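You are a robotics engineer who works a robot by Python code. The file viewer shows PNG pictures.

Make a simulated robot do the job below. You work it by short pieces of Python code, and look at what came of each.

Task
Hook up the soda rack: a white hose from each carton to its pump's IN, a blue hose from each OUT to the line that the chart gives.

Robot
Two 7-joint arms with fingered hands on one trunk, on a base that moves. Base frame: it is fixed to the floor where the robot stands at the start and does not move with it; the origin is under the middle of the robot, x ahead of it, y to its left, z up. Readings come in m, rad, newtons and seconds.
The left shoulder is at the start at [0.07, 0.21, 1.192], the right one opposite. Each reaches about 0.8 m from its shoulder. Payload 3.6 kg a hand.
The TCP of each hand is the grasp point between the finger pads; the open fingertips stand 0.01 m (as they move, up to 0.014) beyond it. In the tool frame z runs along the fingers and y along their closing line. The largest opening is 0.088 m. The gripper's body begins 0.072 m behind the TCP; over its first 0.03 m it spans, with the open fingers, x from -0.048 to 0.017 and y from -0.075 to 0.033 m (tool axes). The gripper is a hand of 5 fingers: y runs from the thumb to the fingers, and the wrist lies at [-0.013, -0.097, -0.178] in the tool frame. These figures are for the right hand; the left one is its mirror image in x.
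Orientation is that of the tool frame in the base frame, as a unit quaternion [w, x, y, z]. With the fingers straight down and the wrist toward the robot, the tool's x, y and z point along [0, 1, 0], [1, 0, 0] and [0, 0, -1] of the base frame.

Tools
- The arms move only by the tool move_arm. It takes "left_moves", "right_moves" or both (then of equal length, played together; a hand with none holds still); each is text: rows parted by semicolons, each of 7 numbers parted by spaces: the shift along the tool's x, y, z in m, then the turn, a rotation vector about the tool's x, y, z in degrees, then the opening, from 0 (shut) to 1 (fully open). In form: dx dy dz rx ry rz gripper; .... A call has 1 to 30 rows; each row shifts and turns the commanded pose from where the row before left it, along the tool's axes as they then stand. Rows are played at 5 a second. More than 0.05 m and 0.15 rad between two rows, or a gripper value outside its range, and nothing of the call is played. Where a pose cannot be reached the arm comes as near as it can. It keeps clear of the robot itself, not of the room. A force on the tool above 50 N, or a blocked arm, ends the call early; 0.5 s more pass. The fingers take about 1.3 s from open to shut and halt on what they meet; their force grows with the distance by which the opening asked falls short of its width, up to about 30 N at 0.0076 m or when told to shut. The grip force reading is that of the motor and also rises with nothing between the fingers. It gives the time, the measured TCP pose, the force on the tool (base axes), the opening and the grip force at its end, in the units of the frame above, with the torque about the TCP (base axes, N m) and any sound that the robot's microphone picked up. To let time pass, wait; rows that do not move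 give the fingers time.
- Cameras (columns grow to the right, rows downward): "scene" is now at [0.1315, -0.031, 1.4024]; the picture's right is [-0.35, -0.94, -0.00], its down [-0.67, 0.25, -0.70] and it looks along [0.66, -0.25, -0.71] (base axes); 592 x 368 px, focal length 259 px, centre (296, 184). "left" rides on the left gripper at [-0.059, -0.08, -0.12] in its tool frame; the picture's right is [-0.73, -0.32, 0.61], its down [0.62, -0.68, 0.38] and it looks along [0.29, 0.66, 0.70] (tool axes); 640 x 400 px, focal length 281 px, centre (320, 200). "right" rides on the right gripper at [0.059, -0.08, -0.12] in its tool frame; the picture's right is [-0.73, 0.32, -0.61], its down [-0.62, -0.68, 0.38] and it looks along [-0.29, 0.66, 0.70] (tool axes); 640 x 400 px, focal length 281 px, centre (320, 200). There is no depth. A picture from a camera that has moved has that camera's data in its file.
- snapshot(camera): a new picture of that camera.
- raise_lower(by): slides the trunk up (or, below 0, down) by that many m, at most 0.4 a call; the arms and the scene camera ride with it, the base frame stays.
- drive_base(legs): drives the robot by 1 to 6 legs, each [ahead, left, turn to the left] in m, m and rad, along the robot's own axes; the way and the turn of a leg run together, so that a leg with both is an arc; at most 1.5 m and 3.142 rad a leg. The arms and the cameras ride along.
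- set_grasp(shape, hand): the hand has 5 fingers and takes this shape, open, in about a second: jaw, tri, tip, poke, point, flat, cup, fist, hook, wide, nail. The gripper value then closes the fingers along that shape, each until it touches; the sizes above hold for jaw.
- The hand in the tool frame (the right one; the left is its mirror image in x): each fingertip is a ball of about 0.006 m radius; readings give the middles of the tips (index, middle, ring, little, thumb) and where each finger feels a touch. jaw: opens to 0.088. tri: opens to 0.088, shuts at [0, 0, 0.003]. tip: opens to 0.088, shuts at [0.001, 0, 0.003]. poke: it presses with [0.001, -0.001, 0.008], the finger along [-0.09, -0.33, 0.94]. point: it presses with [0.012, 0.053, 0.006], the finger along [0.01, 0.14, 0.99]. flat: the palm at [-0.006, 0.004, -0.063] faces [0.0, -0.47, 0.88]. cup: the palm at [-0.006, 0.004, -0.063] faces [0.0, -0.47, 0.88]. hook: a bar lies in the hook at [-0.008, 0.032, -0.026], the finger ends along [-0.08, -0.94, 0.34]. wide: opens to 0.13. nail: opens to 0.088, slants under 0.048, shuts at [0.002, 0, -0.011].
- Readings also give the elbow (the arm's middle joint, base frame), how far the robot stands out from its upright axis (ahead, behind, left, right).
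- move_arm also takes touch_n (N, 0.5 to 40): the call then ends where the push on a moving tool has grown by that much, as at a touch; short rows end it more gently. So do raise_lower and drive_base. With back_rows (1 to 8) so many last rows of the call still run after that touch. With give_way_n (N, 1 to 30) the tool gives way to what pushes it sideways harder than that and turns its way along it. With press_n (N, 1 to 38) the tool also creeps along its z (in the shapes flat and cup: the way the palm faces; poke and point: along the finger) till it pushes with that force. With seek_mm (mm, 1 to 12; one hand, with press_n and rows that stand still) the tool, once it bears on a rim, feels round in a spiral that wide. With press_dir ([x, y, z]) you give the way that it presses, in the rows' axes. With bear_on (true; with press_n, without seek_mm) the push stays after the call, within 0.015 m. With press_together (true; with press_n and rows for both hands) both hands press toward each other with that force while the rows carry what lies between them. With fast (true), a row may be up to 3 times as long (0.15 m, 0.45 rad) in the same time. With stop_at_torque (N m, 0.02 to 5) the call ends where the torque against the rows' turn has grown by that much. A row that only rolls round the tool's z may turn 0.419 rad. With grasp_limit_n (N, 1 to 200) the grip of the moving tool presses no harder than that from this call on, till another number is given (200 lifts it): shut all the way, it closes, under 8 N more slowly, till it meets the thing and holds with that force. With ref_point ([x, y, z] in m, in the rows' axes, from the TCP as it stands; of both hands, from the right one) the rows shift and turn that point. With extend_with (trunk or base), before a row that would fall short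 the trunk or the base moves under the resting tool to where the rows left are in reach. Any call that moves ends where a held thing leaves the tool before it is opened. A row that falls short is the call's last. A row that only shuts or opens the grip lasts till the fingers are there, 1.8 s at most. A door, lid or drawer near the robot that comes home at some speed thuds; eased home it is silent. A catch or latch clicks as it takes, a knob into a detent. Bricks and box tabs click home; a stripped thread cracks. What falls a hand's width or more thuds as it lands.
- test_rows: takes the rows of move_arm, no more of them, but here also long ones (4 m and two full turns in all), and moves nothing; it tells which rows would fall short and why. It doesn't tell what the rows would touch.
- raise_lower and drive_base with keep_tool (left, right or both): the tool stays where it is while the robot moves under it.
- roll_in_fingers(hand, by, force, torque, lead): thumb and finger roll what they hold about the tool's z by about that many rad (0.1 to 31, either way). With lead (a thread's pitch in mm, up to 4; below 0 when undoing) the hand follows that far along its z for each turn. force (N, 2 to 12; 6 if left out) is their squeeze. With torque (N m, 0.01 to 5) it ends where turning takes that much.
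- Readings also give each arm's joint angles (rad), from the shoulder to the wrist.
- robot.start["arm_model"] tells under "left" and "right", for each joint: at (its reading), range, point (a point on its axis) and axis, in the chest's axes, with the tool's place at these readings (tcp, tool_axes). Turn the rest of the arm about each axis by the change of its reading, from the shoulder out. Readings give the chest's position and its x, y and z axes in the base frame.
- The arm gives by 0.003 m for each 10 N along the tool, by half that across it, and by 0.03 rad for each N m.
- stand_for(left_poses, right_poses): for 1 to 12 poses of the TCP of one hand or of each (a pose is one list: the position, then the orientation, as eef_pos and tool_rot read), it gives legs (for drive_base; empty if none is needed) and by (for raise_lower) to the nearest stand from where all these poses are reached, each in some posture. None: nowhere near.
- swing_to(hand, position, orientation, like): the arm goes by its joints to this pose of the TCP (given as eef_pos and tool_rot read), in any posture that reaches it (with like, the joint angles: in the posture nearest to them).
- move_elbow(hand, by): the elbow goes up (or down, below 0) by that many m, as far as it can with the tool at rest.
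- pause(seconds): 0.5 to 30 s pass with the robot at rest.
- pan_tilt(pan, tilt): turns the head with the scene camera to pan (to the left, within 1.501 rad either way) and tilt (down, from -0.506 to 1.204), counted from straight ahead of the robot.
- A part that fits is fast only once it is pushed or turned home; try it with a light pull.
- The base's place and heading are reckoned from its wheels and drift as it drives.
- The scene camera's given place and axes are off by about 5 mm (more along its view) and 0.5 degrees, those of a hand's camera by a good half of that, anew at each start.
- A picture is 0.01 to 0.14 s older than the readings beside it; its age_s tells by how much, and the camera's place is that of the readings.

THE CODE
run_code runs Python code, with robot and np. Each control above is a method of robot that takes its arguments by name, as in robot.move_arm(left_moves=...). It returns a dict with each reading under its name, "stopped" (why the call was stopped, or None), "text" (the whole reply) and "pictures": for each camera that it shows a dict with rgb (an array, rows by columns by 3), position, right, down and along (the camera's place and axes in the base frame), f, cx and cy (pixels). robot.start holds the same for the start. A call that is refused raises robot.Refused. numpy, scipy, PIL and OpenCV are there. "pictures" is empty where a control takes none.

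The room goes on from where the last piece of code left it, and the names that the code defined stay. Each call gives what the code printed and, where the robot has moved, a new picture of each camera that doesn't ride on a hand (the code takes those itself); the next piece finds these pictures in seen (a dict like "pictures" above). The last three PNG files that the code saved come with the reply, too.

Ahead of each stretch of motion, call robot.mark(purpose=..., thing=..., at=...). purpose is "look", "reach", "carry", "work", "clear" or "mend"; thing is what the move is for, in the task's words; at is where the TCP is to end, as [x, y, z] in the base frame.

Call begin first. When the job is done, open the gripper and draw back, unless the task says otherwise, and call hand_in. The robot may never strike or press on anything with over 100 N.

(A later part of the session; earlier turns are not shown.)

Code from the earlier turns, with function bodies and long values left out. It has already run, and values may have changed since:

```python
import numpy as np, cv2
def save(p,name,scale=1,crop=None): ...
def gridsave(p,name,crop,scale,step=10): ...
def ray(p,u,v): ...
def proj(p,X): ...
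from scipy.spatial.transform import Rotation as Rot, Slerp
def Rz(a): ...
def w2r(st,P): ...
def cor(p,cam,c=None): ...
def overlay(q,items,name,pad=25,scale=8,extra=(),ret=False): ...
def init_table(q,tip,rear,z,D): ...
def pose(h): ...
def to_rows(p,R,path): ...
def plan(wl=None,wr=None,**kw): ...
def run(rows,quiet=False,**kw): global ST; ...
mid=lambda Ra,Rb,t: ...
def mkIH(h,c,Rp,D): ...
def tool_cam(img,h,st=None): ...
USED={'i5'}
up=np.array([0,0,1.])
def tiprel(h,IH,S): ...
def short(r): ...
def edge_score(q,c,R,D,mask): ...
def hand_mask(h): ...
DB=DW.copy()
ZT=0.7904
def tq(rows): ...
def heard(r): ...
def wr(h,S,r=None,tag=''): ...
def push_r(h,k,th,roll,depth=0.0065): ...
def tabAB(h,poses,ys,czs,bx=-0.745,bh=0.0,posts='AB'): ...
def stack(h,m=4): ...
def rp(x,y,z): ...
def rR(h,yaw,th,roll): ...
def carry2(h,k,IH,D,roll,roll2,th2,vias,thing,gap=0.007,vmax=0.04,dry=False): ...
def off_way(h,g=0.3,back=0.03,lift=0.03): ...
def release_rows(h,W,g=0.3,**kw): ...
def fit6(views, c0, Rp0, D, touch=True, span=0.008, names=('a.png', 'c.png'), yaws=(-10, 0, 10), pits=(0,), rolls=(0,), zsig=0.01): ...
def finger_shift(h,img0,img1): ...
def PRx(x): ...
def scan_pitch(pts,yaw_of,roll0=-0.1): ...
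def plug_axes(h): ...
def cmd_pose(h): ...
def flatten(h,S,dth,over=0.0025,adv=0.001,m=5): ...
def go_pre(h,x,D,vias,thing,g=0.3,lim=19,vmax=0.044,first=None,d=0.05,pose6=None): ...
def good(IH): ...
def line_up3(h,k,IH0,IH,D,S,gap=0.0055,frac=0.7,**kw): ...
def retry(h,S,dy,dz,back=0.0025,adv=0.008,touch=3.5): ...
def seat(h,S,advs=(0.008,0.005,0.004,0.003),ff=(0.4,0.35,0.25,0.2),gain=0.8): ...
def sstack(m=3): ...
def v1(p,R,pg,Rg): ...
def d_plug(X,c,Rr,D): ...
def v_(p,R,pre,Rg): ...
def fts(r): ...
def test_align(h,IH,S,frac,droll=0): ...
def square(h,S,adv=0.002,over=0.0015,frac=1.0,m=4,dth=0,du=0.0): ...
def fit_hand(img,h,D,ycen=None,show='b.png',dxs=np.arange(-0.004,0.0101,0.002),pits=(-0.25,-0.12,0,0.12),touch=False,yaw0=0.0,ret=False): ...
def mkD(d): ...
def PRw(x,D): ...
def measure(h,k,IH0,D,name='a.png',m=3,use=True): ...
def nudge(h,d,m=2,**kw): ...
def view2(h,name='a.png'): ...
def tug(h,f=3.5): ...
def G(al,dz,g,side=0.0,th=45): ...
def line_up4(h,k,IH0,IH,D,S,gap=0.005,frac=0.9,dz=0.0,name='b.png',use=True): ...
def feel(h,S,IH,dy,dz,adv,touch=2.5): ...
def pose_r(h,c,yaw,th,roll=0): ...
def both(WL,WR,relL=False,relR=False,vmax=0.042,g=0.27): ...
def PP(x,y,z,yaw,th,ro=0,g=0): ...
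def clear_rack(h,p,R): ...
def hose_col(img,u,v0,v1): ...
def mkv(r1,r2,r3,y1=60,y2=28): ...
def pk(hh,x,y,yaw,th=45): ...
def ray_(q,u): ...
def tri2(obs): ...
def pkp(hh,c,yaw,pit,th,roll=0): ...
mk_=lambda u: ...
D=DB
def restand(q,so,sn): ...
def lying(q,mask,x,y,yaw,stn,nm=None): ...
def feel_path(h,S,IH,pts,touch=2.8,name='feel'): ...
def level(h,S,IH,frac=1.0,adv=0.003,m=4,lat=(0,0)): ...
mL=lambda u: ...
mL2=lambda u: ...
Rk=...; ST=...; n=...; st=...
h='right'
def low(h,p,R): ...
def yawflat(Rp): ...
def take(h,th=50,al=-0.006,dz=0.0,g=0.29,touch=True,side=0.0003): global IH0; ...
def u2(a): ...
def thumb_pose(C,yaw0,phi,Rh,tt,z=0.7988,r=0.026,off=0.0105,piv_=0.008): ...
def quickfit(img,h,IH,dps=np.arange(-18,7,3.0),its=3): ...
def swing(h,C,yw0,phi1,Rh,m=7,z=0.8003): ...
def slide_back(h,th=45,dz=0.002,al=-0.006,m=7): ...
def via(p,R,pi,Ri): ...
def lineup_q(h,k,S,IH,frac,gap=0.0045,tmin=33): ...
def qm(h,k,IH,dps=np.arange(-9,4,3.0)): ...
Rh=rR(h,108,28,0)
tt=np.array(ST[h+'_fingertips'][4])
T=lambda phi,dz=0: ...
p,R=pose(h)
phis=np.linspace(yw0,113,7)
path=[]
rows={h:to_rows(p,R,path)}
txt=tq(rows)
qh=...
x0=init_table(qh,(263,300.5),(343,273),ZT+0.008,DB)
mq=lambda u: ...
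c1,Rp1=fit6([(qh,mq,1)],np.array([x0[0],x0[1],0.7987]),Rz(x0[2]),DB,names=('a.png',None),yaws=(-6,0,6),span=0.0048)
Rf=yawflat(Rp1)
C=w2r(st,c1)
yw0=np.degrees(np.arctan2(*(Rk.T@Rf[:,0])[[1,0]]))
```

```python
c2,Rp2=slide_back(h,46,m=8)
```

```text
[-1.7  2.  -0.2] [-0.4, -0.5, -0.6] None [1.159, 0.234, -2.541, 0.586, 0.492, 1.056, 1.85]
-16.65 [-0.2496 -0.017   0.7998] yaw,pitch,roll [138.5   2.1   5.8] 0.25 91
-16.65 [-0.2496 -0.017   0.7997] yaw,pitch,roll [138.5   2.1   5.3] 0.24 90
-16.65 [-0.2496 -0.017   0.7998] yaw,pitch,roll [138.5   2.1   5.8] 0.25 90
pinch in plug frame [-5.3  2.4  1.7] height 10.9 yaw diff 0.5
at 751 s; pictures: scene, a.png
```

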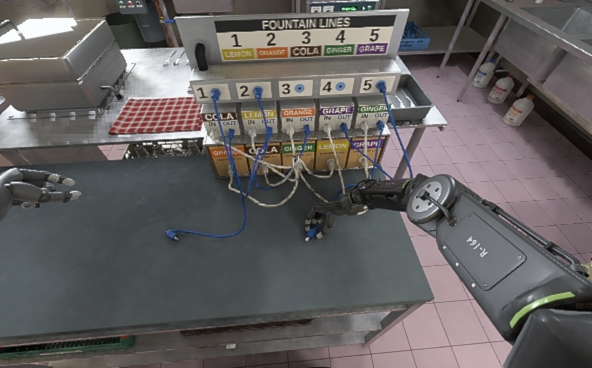

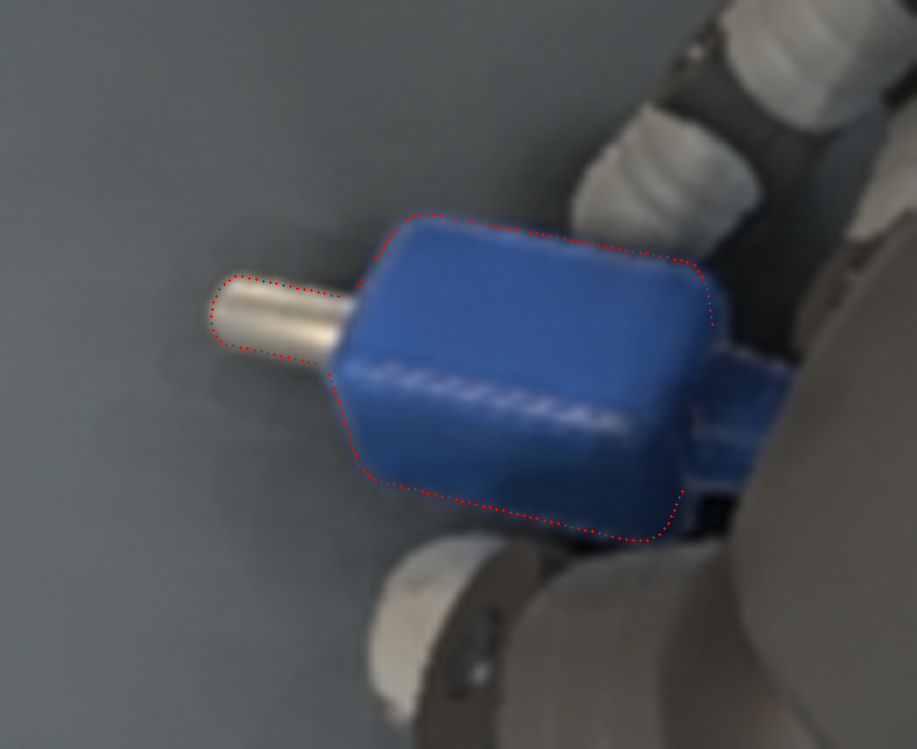

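```python
r=run({h:['0 0 0 0 0 0 0']},quiet=True,grasp_limit_n=19);short(r);print(fts(r))
IH0=fit_hand(stack(h,2),h,DB,touch=True,pits=(-0.1,0.02,0.12),dxs=np.arange(-0.002,0.0061,0.002))
k='l4'
def via(p,R,pi,Ri):
    return [(p+Rk@[-0.005,0.0,0.035],R,0),PP(-0.26,-0.04,0.91,88,45,14),PP(-0.2,-0.09,1.02,35,45,45),(pi-n*0.06-up*0.008,Ri,0)]
for roll in (82,72):print(carry2(h,k,IH0,DB,roll,roll,50,[via],'x',gap=0.008,vmax=0.042,dry=True))
```

```text
('w 0.0086 gf 19.1 d 23.6', [[0.0011, 0.012, 0.0037], [0.0004, -0.0116, 0.0031]], [[0.0014, 0.0091, 0.0043], [-0.0005, -0.0076, 0.0027]], [0.2, -0.5, -0.2])
-15.73 [ 2.3  0.3 -2.8] [1.  4.3 2.1] 0.2 103 low 0.0
-15.61 [ 2.2  0.3 -2.8] [1.1 4.3 2.2] 0.19 102 low 0.0
-15.61 [ 2.3  0.3 -2.8] [1.1 4.3 2.2] 0.19 102 low 0.0
-15.57 [ 2.2  0.2 -2.7] [0.7 4.2 2.4] 0.2 100 low 0.1
pinch in plug frame [-5.7 -0.   1.7]
28 rows 25 +5: every row is in reach
True
27 rows 25 +5: every row is in reach
True
at 756 s; pictures: scene, b.png
```

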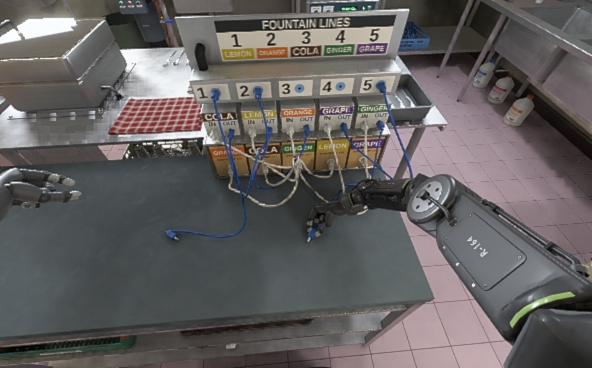

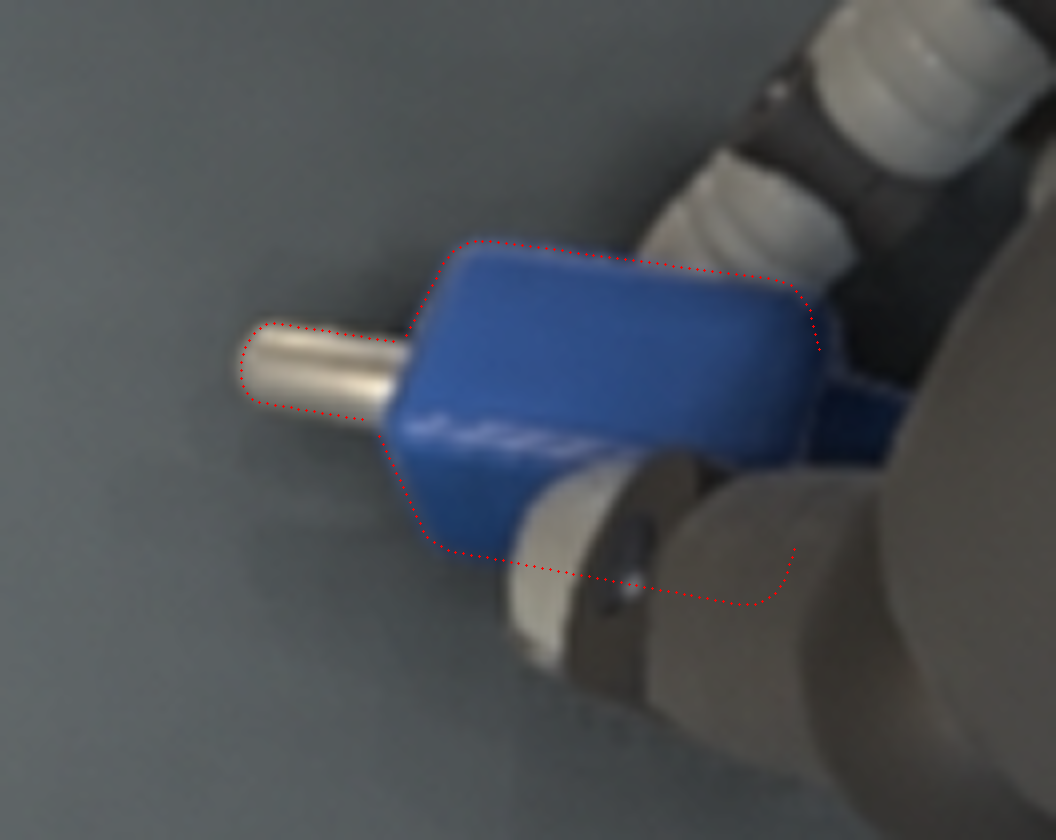

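```python
def via2(p,R,pi,Ri):
    return [(p+Rk@[-0.005,0.0,0.035],R,0),PP(-0.26,-0.04,0.905,88,45,30),PP(-0.2,-0.09,1.01,38,45,66),(pi-n*0.06-up*0.008,Ri,0)]
r=carry2(h,k,IH0,DB,80,80,50,[via2,via],'blue hose plug (GINGER) to line 4',gap=0.008,vmax=0.042)
if r is not None:
    S,IH,img=measure(h,k,IH0,D,m=1);save(img,'b.png',scale=2)
```

```text
27 rows 25 +5: right hand would fall short: row 10, 11, 12, 13, 14, 15, 16, 17, 18, 19, 20, 21, 22, 23, 24, 25, 26, 27 (row 10: joint 3, 7 at its end (1 is at the sh
27 rows 25 +5: every row is in reach
carried None F [-1.1, 0.5, -1.0] w 0.0075 gf 18.5 q [1.363, 0.707, -1.395, 1.223, 1.511, -0.763, 2.84] [[0.0001, 0.012, 0.0035], [-0.0045, -0.0114, 0.0015]] []
pnp {'l3': [-0.1, -0.0], 'l4': [0.0, 0.0]} shift [ 0.3 -0.5  0.7] along ray -0.5 +- 1.3
thumb [-2.5  0.3] 0.83 index [-0.1 -0.1] 0.74 -> yaw 4.3 | fit slip [-2.1 -0.1  0.6] roll,pitch,yaw [-1.7  8.   6.3] 90 0.69
tip rel [-13.8   3.7   2.1] axis off [9.  5.1] tilt 49.2
at 767 s; pictures: scene, a.png, b.png
```

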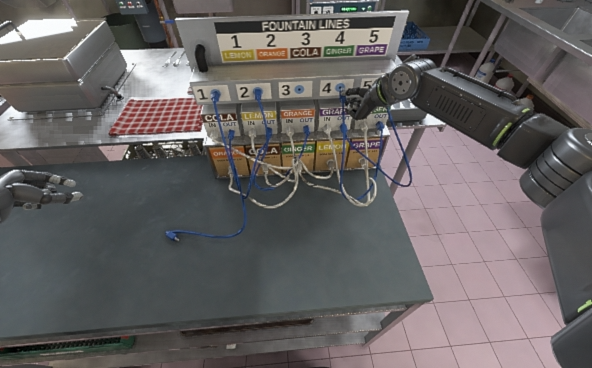

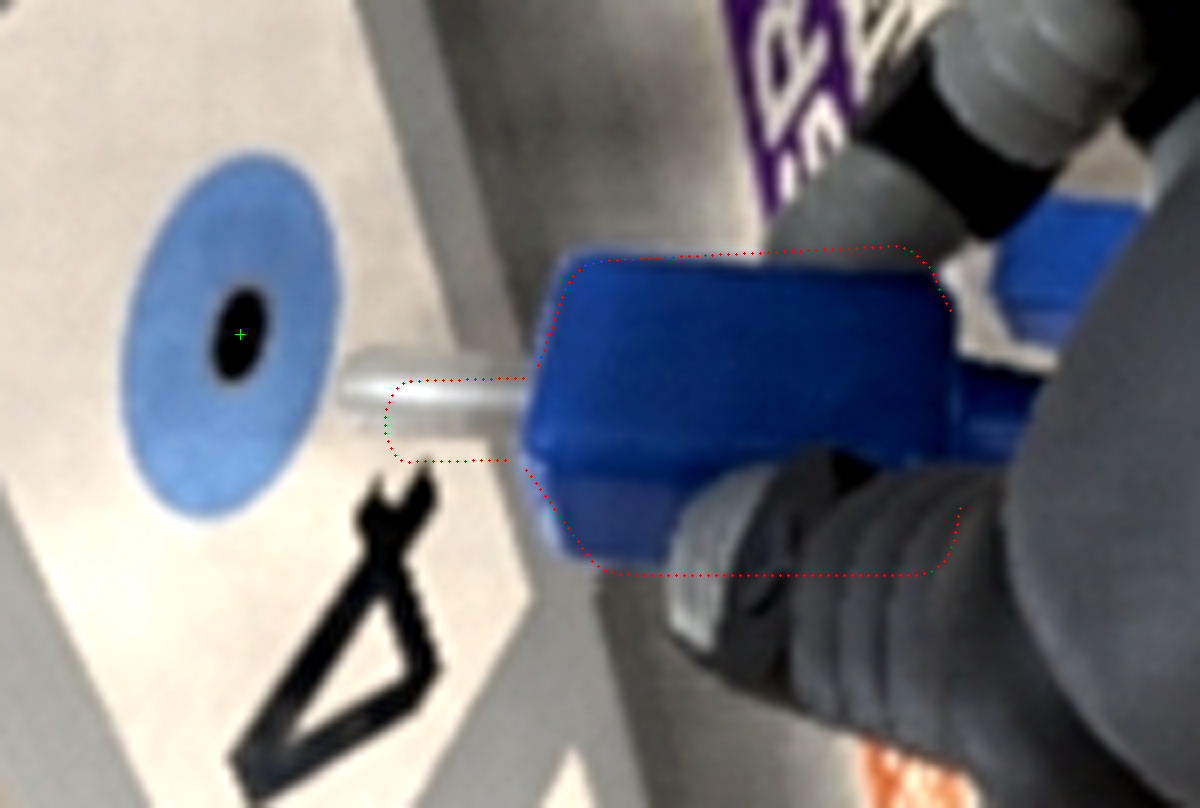

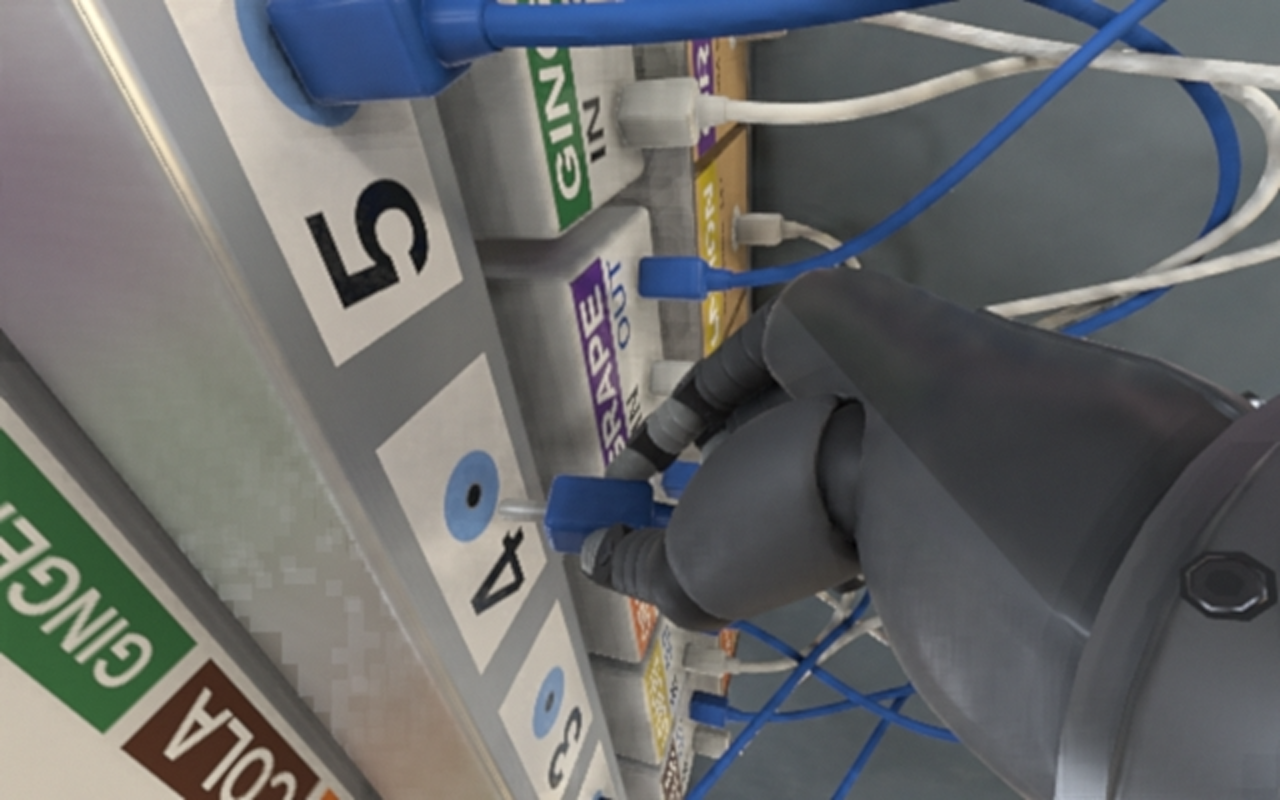

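```python
def widefit(img,h,IH0,yaws=(0,4,8,12),dps=np.arange(-24,10,3.0),dxs=(-0.003,-0.0015,0)):
    q=tool_cam(img,h);mask=hand_mask(h);ft=np.array(ST[h+'_fingertips']);pc=(ft[0]+ft[4])/2;cand=[]
    for yw in yaws:
        for dp in dps:
            for dx in dxs:
                Q=IH0['R']@Rot.from_rotvec(np.radians([0,dp,yw])).as_matrix()@IH0['R'].T;c=pc+Q@(IH0['c']-pc)+IH0['R'][:,0]*dx
                cand.append((-edge_score(q,c,Q@IH0['R'],DB,mask),yw,dp,dx,c,Q@IH0['R']))
    cand.sort(key=lambda t:t[0]);out=[]
    for sc,yw,dp,dx,c,Rr in cand[:4]:
        I=quickfit(img,h,mkIH(h,c,Rr,DB),np.array([0.0]),its=4);I=quickfit(img,h,I,np.array([0.0]),its=2);s2=edge_score(q,I['c'],I['R'],DB,mask);print(round(-sc,1),yw,dp,dx,'->',round(s2,1),round(I['rms'],2),I['n'],np.degrees(I['x'][3:]).round(1),(I['x'][:3]*1e3).round(1));out.append((s2-3*I['rms'],I))
    return max(out,key=lambda t:t[0])[1]
IH=widefit(img,h,IH0);overlay(tool_cam(img,h),[(IH['c'],IH['R'],DB)],'b.png',36,8)
p,R=pose(h);print(tiprel(h,IH,S).round(1),np.degrees((Rk.T@R@IH['a'])[1:]).round(1))
```

```text
13.0 12 -3.0 -0.003 -> 13.1 0.52 58 [ 1.3  1.9 16.3] [-0.8  0.8 -2. ]
12.9 8 -3.0 -0.003 -> 13.0 0.62 58 [0.  4.8 8.6] [-0.4  0.7 -2.8]
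12.8 4 3.0 -0.0015 -> 13.2 0.7 60 [1.4 7.3 9.2] [-0.2  0.4 -3. ]
12.7 4 6.0 -0.0015 -> 13.5 0.52 61 [ 1.7  3.4 15.2] [-0.5  0.5 -2.5]
[-14.5  -0.1   6.3] [ 1.4 13.5]
at 767 s; pictures: b.png
```

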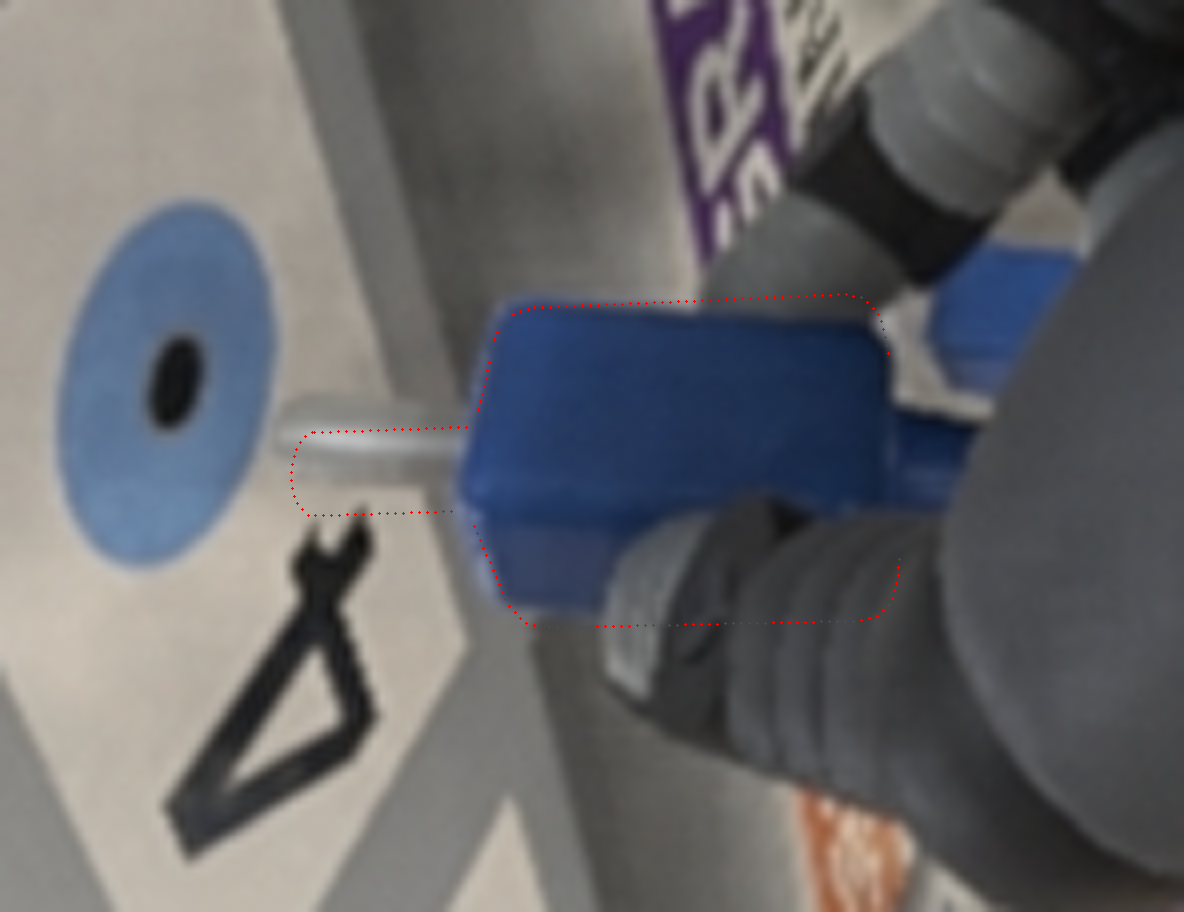

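```python
q=tool_cam(img,h);p,R=pose(h);uh=proj(q,R.T@(S-p));print(uh)
ft=np.array(ST[h+'_fingertips']);pc=(ft[0]+ft[4])/2;best=[]
for dp in np.arange(-21,4,1.5):
  for yw in np.arange(0,15,2.0):
    for dx in (-0.003,-0.002,-0.001,0):
        Q=IH0['R']@Rot.from_rotvec(np.radians([0,dp,yw])).as_matrix()@IH0['R'].T;c=pc+Q@(IH0['c']-pc)+IH0['R'][:,0]*dx;I=mkIH(h,c,Q@IH0['R'],DB)
        e=np.linalg.norm(proj(q,I['tip'])-(uh+[14.3,6.8]))
        if e<2.2:best.append((-edge_score(q,c,I['R'],DB,hand_mask(h)),dp,yw,dx,round(e,1),I))
best.sort(key=lambda t:t[0])
outs=[]
for b in best[:5]:
    I=quickfit(img,h,b[5],np.array([0.0]),its=3);s2=edge_score(q,I['c'],I['R'],DB,hand_mask(h));outs.append((s2-3*I['rms'],I))
    print(np.round(b[:5],3),'->',round(s2,1),round(I['rms'],2),I['n'],np.degrees(I['x'][3:]).round(1),(I['x'][:3]*1e3).round(1),tiprel(h,I,S).round(1))
IH=max(outs,key=lambda t:t[0])[1];overlay(q,[(IH['c'],IH['R'],DB)],'b.png',36,8)
print(tiprel(h,IH,S).round(1),np.degrees((Rk.T@R@IH['a'])[1:]).round(1))
```

```text
[237.0105 247.7943]
[-12.812  -6.     10.     -0.003   0.9  ] -> 13.0 0.39 59 [-8.4 -4.9 12.2] [-0.7  1.3 -2. ] [-14.7  -4.    6.5]
[-12.669  -4.5     8.     -0.003   2.1  ] -> 13.1 0.43 58 [-5.3 -1.6 10.7] [-0.6  1.2 -2.3] [-14.3  -2.6   5.2]
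[-12.423  -9.     12.     -0.003   0.4  ] -> 13.0 0.51 69 [-11.   -9.2  14.6] [-0.8  1.5 -1.5] [-15.4  -5.9   8.4]
[-12.421  -7.5    10.     -0.003   0.9  ] -> 13.0 0.39 60 [-8.3 -4.5 12. ] [-0.7  1.3 -1.9] [-14.6  -3.9   6.4]
[-12.406  -1.5     6.     -0.002   2.2  ] -> 13.1 0.5 57 [0.4 2.8 8.7] [-0.4  0.8 -2.8] [-13.8  -0.5   3.5]
[-14.3  -2.6   5.2] [-3.6  9.8]
at 767 s; pictures: b.png
```

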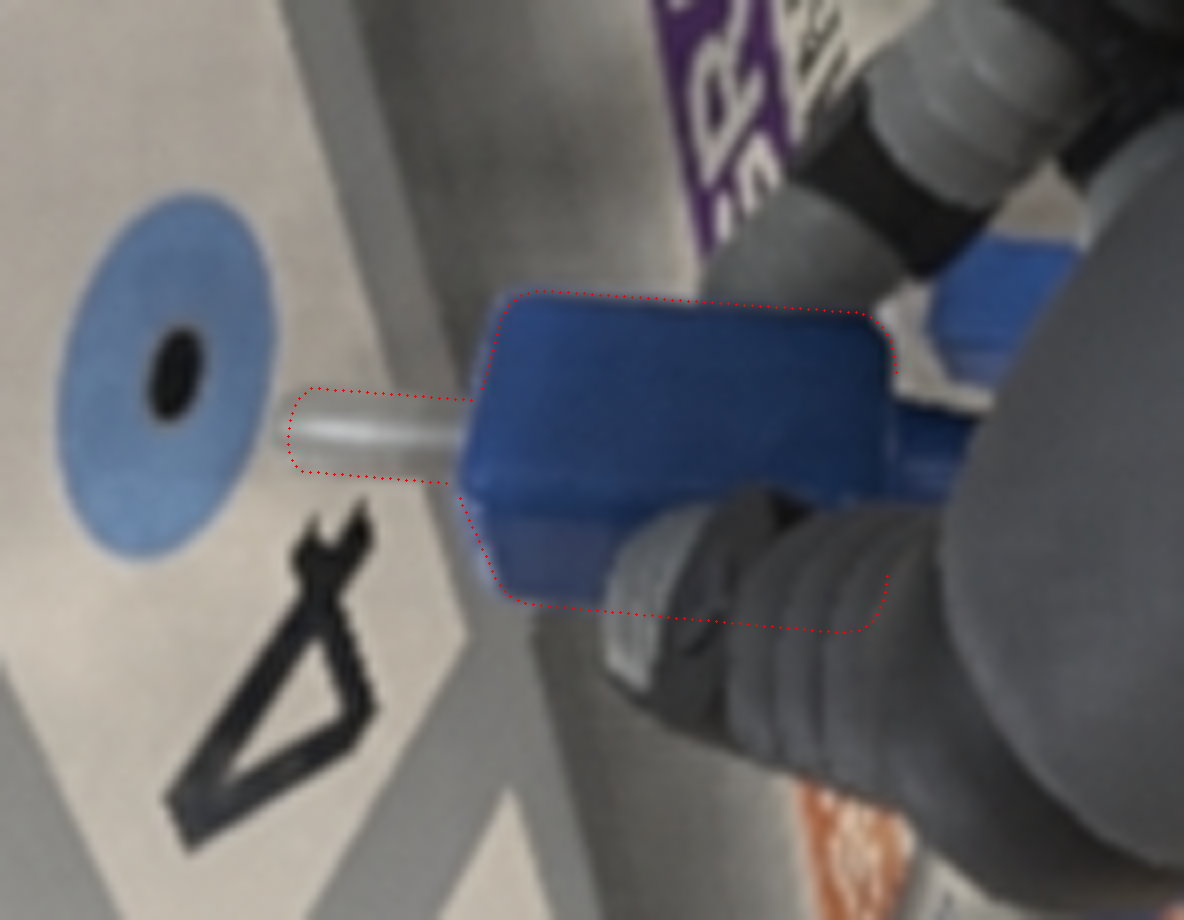

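```python
r=lineup_q(h,k,S,IH,0.5,gap=0.006)
S,IH,img=qm(h,k,IH,np.array([-3,0,3.0]));overlay(tool_cam(img,h),[(IH['c'],IH['R'],DB)],'b.png',36,8)
print(tiprel(h,IH,S).round(1),fts(r));q=cor(img,h);d=S-q['position'];print('ray',(Rk.T@d/np.linalg.norm(d)).round(2))
```

```text
lined up None [-0.7, 1.0, -1.0] [1.384, 0.625, -1.367, 1.063, 1.621, -0.883, 2.709]
t 768.0 dpitch [-1.8 -3.   1.5] rms 0.3 63 tip n,y,u [-5.2 -2.3  1.1] axis y,u [-6.2  5.5] tilt 46.2
[-5.2 -0.7  2.5] ('w 0.0076 gf 19.3 d 23.1', [[0.0001, 0.012, 0.0035], [-0.0035, -0.0108, 0.0019]], [[-0.0002, 0.0103, 0.0034], [-0.0026, -0.0069, 0.0028]], [-0.7, 1.0, -1.0])
ray [ 0.46  0.65 -0.6 ]
at 768 s; pictures: scene, b.png
```

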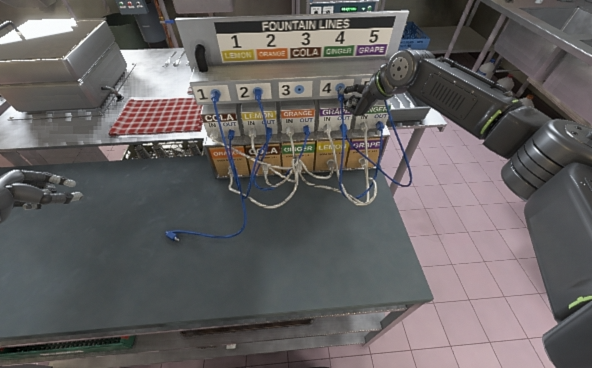

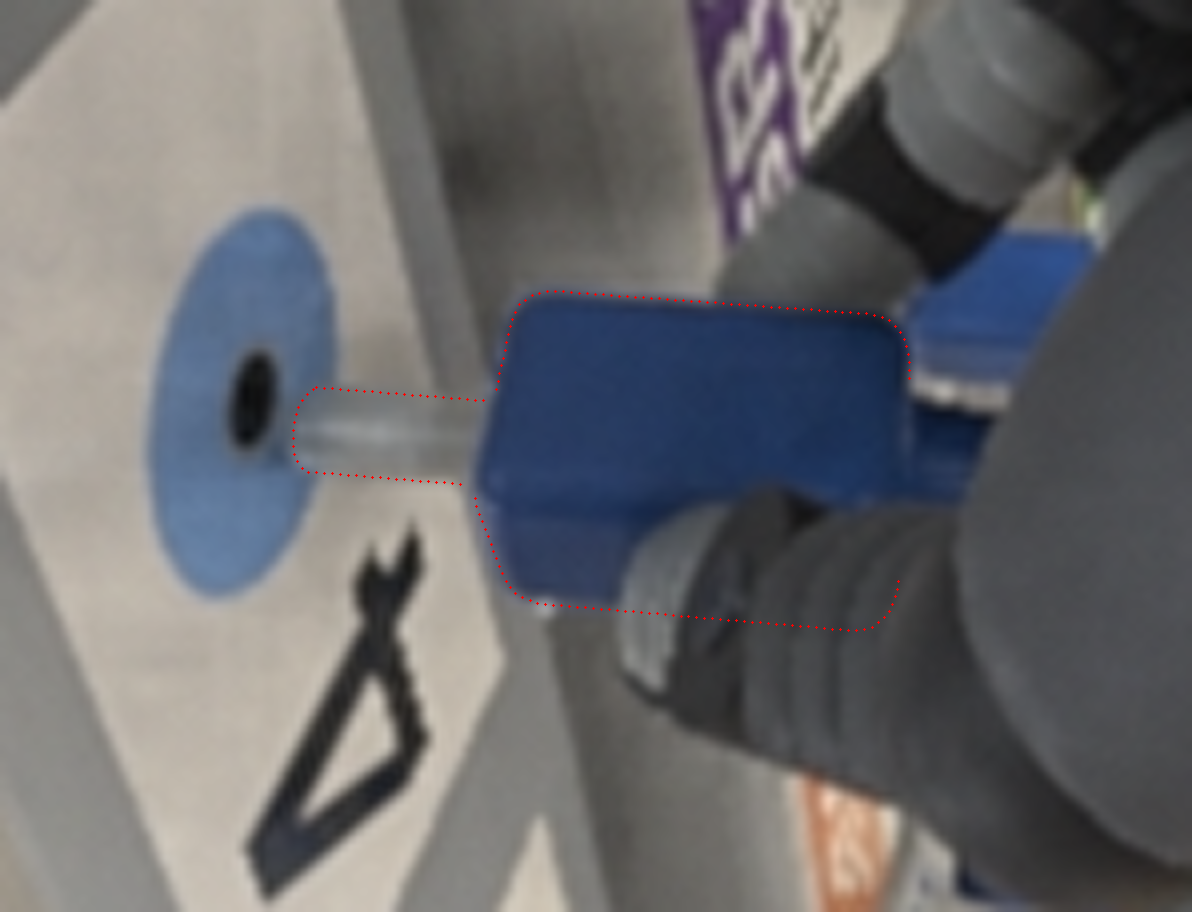

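```python
robot.mark(purpose='work',thing='blue hose plug (GINGER) into line 4',at=(pose(h)[0]+n*0.019).tolist())
r=feel_path(h,S,IH,[(0.5,0.3,-1.8),(2.2,0.4,-2.2),(4,0.4,-2.2),(6,0.4,-2.2),(8,0.4,-2.2),(10,0.4,-2.2)],touch=3.0)
img=view2(h)
```

```text
feel stopped in row 6 ( pinch rel [-30.4  -0.1  -2.8] F [-2.8  0.1 -1.2] Ftool [-2.   1.5 -1.7] M [-0.01 -0.05 -0.  ] gf 19.0 [[0.1, 12.0, 3.5], [-3.5, -10.8, 1.9]] []
  tip [-0.5 -0.6  1.3] moved [ 4.7  0.1 -1.2]
at 770 s; pictures: scene, a.png
```

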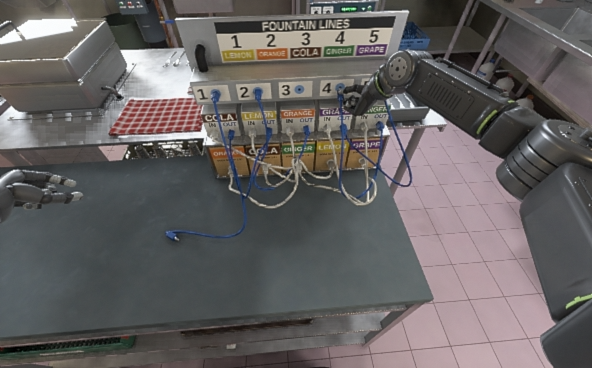

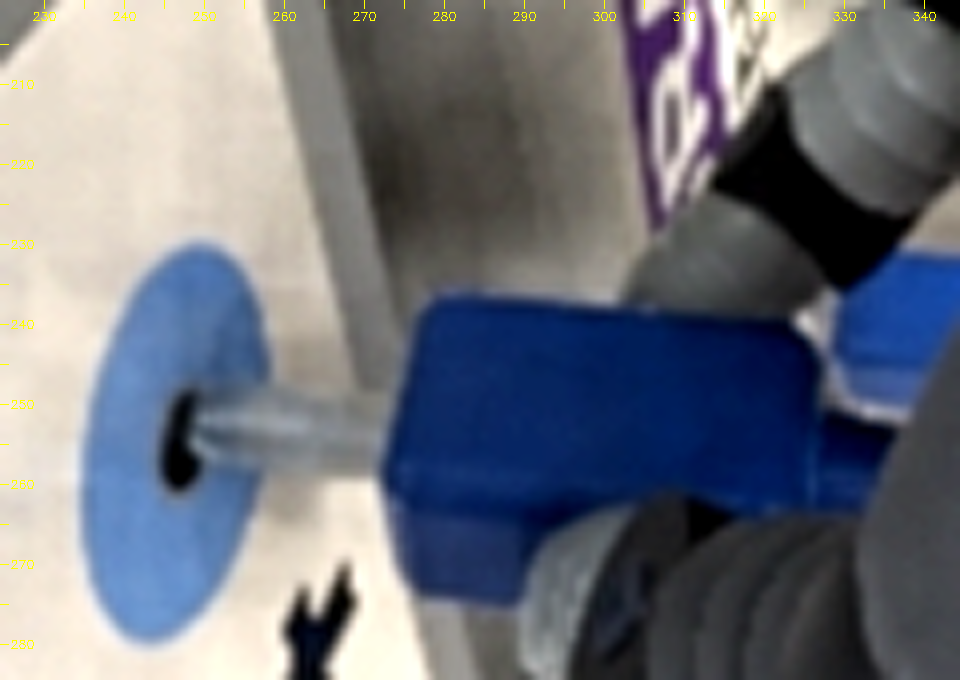

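```python
S,I3,img=qm(h,k,IH,np.array([-3,0,3.0]));q=cor(img,h);p,R=pose(h)
def onface(q,u,S,d=0.0):
    o,v=ray(q,*u);return Rk.T@(o+v*(((S+n*d-o)@n)/(v@n))-S)*1e3
ut=proj(q,p+R@I3['tip']);print('hole px',proj(q,S),'model tip px',ut,'on face',onface(q,ut,S).round(1),onface(q,ut,S,-0.0004).round(1))
for u in [(250.0,252.8),(250.8,252.8),(251.5,252.8)]:print(u,onface(q,u,S).round(1))
overlay(tool_cam(img,h),[(I3['c'],I3['R'],DB)],'b.png',30,10)
img=stack(h,3);gridsave(img,'a.png',(235,238,280,272),22,5)
```

```text
t 769.6 dpitch [-1.6 -3.9  0.3] rms 0.29 61 tip n,y,u [-1.8  0.4  1.9] axis y,u [-7.   9.3] tilt 46.2
hole px [247.952  255.1045] model tip px [250.2502 252.7986] on face [-0.   0.7 -2.5] [-0.4  0.1 -2. ]
(250.0, 252.8) [ 0.   0.5 -2.3]
(250.8, 252.8) [ 0.   1.2 -3. ]
(251.5, 252.8) [-0.   1.8 -3.6]
at 770 s; pictures: b.png, a.png
```

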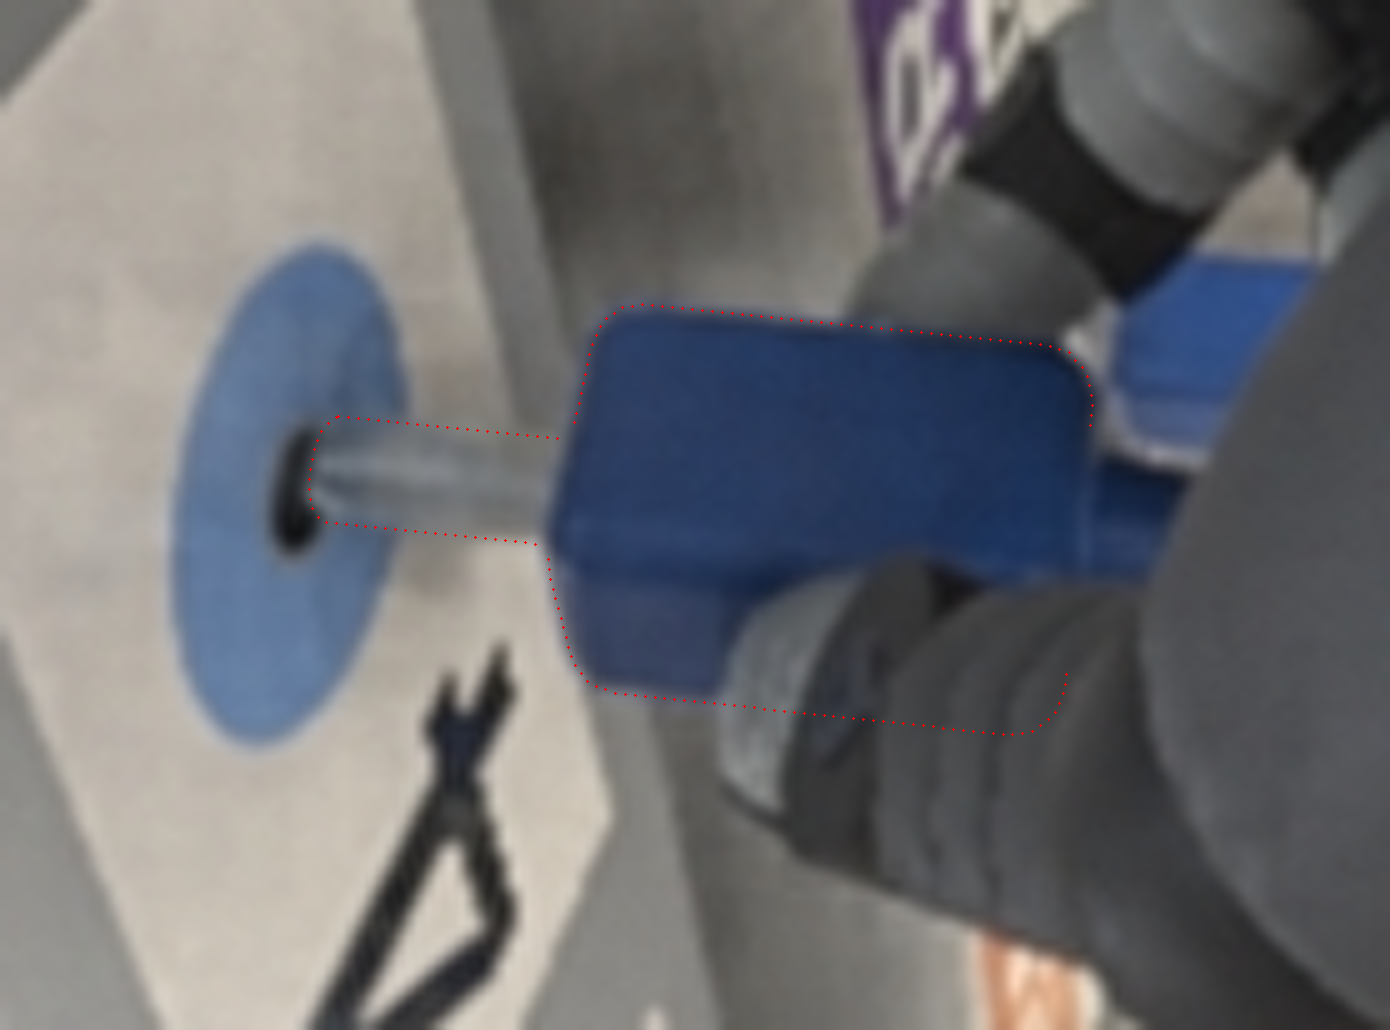

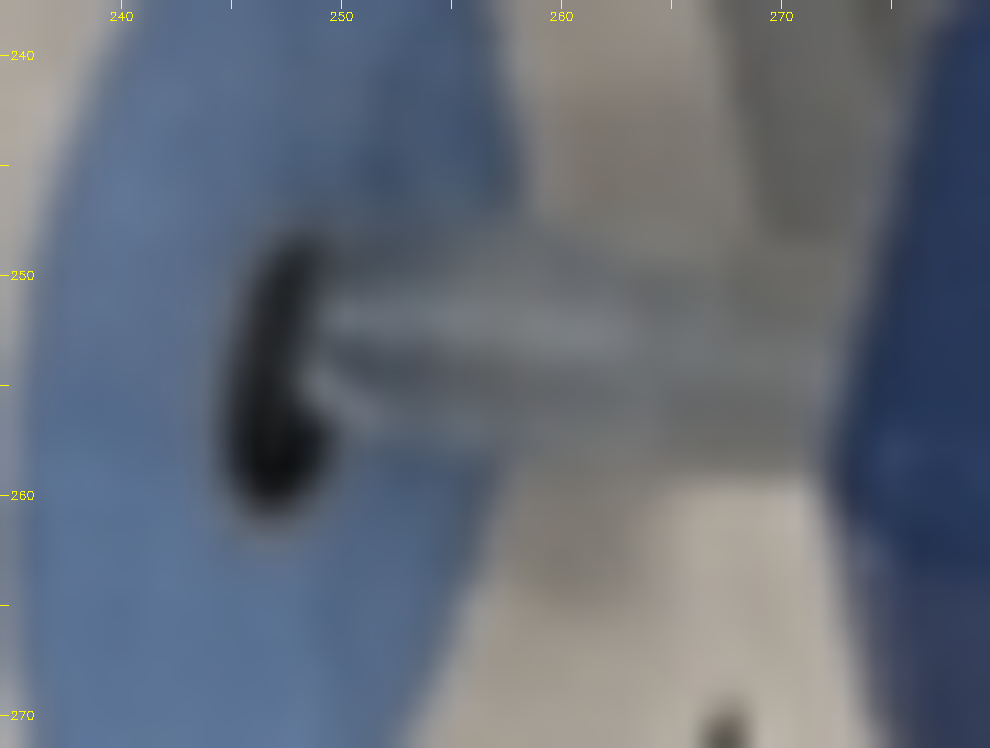

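```python
r=feel_path(h,S,IH,[(0,-0.3,1.3),(0,-0.6,2.6),(0.3,-0.8,3.8),(0.6,-0.8,4.2),(1.5,-0.8,4.2),(3,-0.8,4.0),(4.5,-0.8,3.8)],touch=2.5,name='slide')
img=view2(h)
```

```text
slide stopped in row 7 ( pinch rel [-30.3   0.5  -0.1] F [-0.7  0.6  0.4] Ftool [-0.9 -0.4 -0.2] M [ 0.01 -0.04 -0.  ] gf 19.7 [[0.1, 12.0, 3.5], [-1.6, -11.3, 2.0]] []
  tip [-0.4  0.   4.1] moved [ 1.1 -0.1  4.7]
at 772 s; pictures: scene, a.png
```

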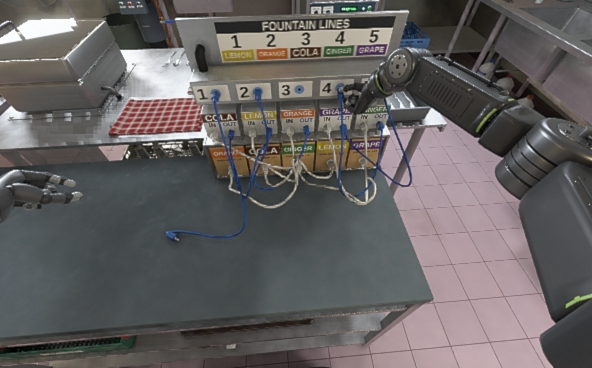

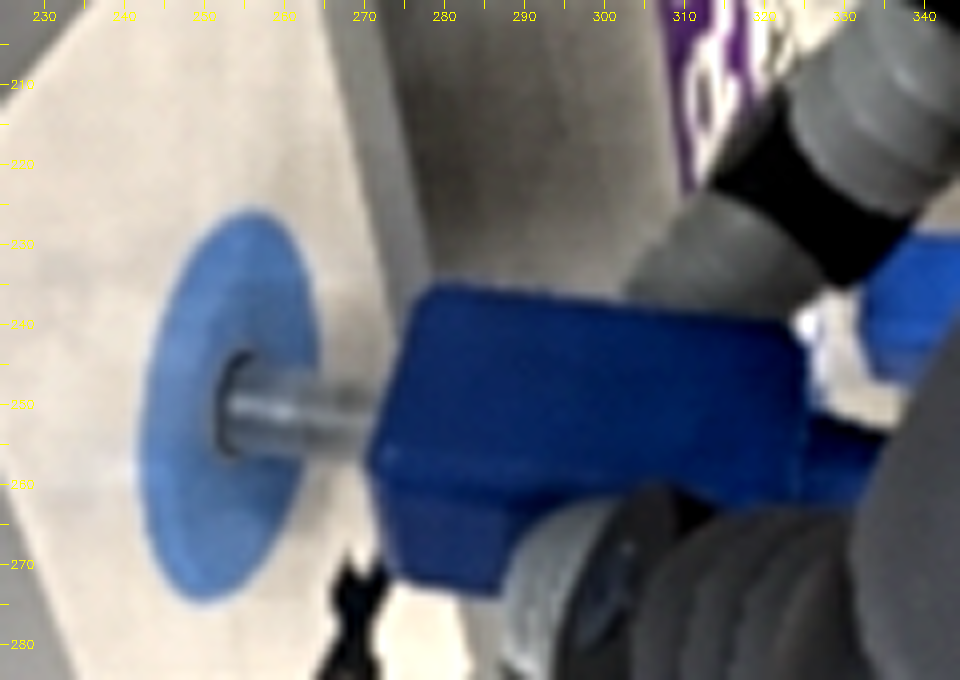

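```python
r=nudge(h,[3.0,-1.5,0.3],2);wr(h,S,r,'nudge')
ok=seat(h,S,advs=(0.006,0.006,0.005,0.004,0.003),ff=(0.25,0.3,0.3,0.25,0.2),gain=0.9);print('seated',ok)
if ok: tug(h,4)
img=view2(h)
S0=sstack(4);gridsave(S0,'c.png',(150,80,330,260),6,10)
```

```text
nudge [3.0, -1.5, 0.3] got [ 2.  -2.6  1.6] F [-6.9 -0.6 -1.4] None
nudge None pinch rel [-28.7  -1.3   0.7] F [-6.9 -0.6 -1.4] Ftool [-4.4  2.2 -5.1] M [ 0.02 -0.07  0.04] gf 19.3 [[0.1, 12.0, 3.5], [-2.4, -10.8, 2.5]] []
seat None pinch rel [-23.7  -2.1   0.8] F [-9.8 -1.3 -0.8] Ftool [-5.8  2.1 -7.8] M [-0.01 -0.02 -0.  ] gf 18.7 [[0.1, 12.0, 3.5], [-1.5, -10.3, 2.0]] []
seat None pinch rel [-21.1  -2.6   0.8] F [-16.   -1.7  -1.9] Ftool [ -9.8   4.  -12.3] M [0.01 0.01 0.01] gf 19.5 [[-0.3, 12.3, 4.2], [-3.6, -10.2, 2.1]] []
seat None pinch rel [-15.6  -3.5   3. ] F [-14.   -0.9  -1.5] Ftool [ -9.    3.2 -10.3] M [-0.01 -0.04  0.01] gf 19.3 [[-0.3, 12.3, 4.2], [-2.3, -9.4, 1.7]] ['heard: snap']
seated True
tug: moved mm -3.0 F [ 4.9 -2.5 -1.4] []
at 776 s; pictures: scene, a.png, c.png
```

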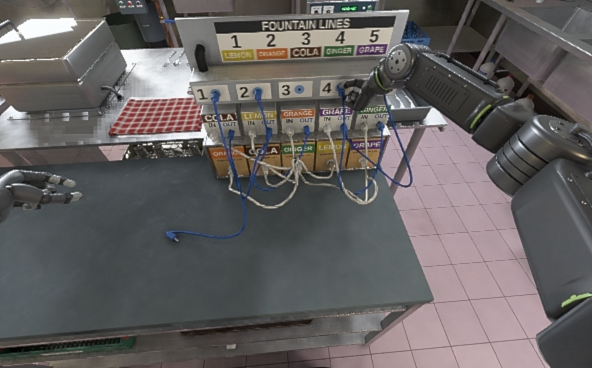

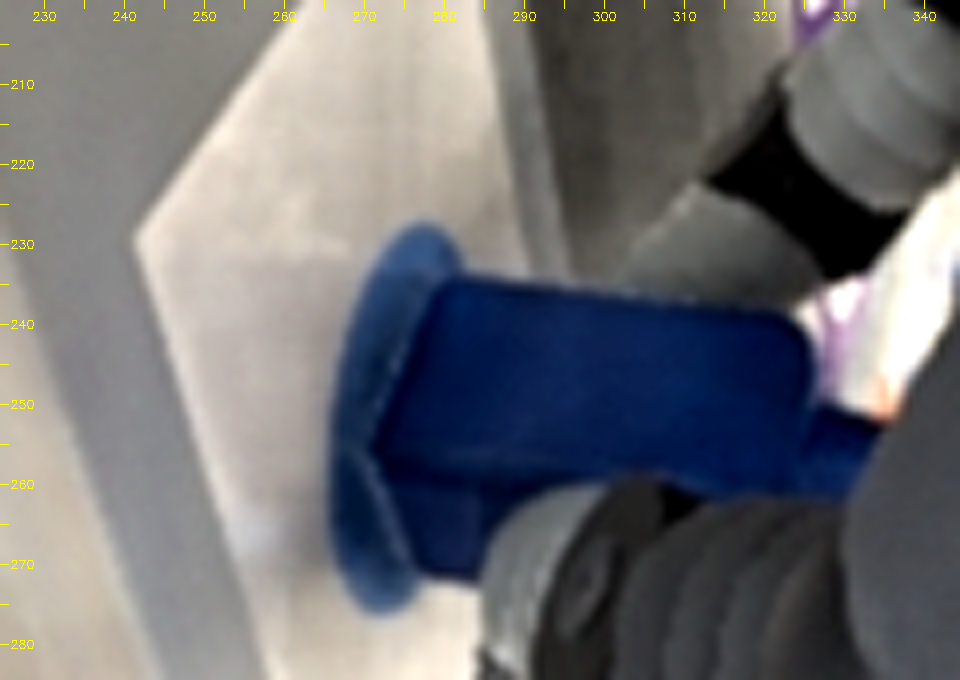

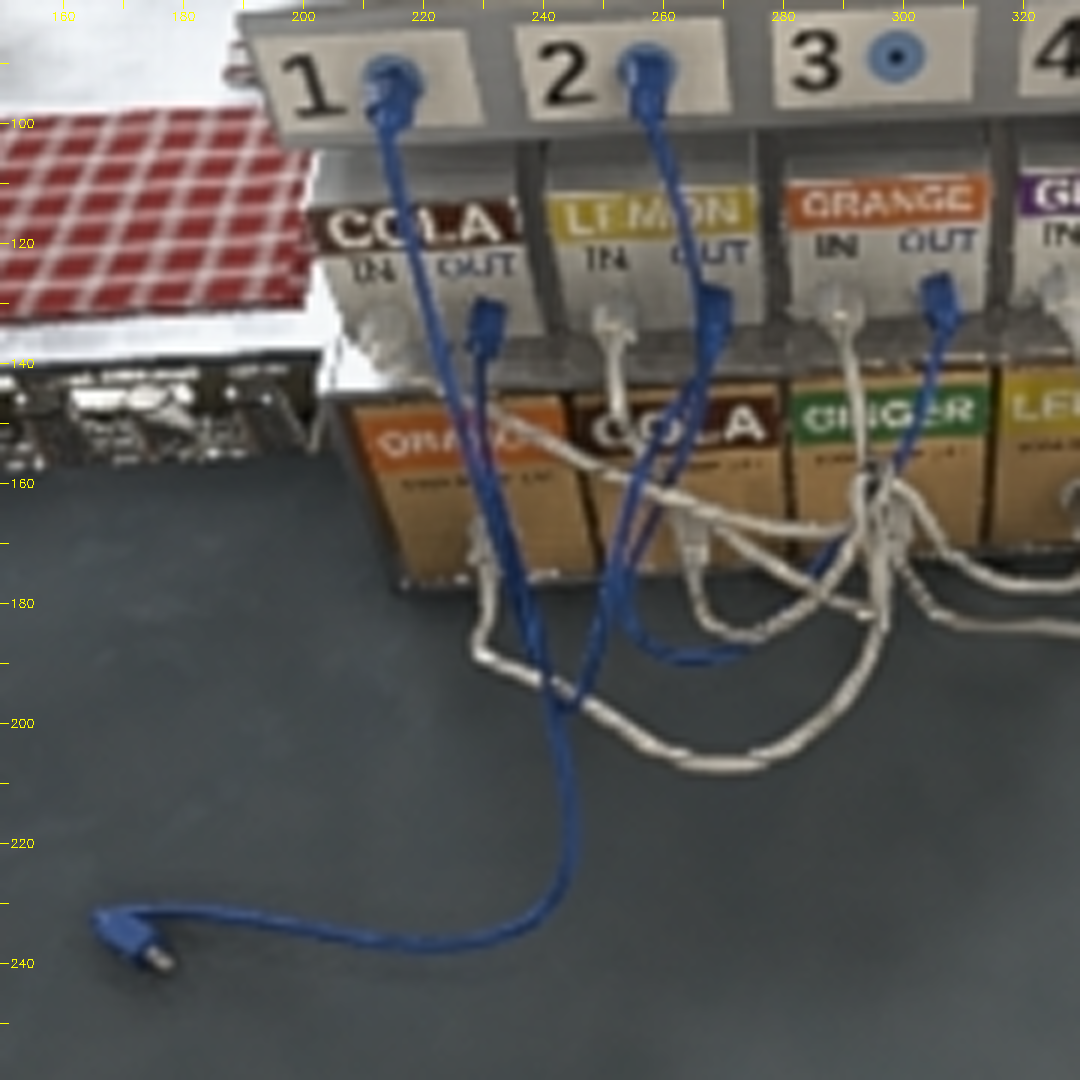

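```python
USED.add('l4')
Rh=rR(h,120,26,0);p,R=pose(h);pe=rp(-0.28,0.02,1.0)
W=off_way(h,0.29,0.045,0.012)+[(rp(-0.18,-0.09,1.09),mid(R,Rh,0.35),0.4),(pe,mid(R,Rh,0.85),0.6)]
rows=release_rows(h,W,g=0.29,vmax=0.044);txt=tq(rows);print(len(rows[h]),txt)
tabAB('right',[pose_r('right',(-0.19,0.38,0.8),125,26),pose_r('right',(-0.2,0.445,0.8),90,26),pk('right',-0.215,0.43,125,46),pk('right',-0.21,0.43,110,48)]+[push_r('right','l3',t_,78) for t_ in(38,45,52)],[0.25,0.3,0.35],[1.27],bx=-0.748,posts='A')
if 'every row' in txt:
    robot.mark(purpose='clear',thing='blue hose plug (GINGER) at line 4',at=pe.tolist())
    r=run(rows,quiet=True);short(r);print(r['stopped'],heard(r),r[h+'_joint angles'])
```

```text
22 every row is in reach
A cz 1.27  0.25:  23  14  .   11  41  56  43 |  0.30:  45  36  .   41  16  48  62 |  0.35:  60  53  .   57  .   23  53
None [] [1.23, 0.892, -1.602, 2.014, 1.054, -0.602, 1.307]
at 782 s; pictures: scene
```

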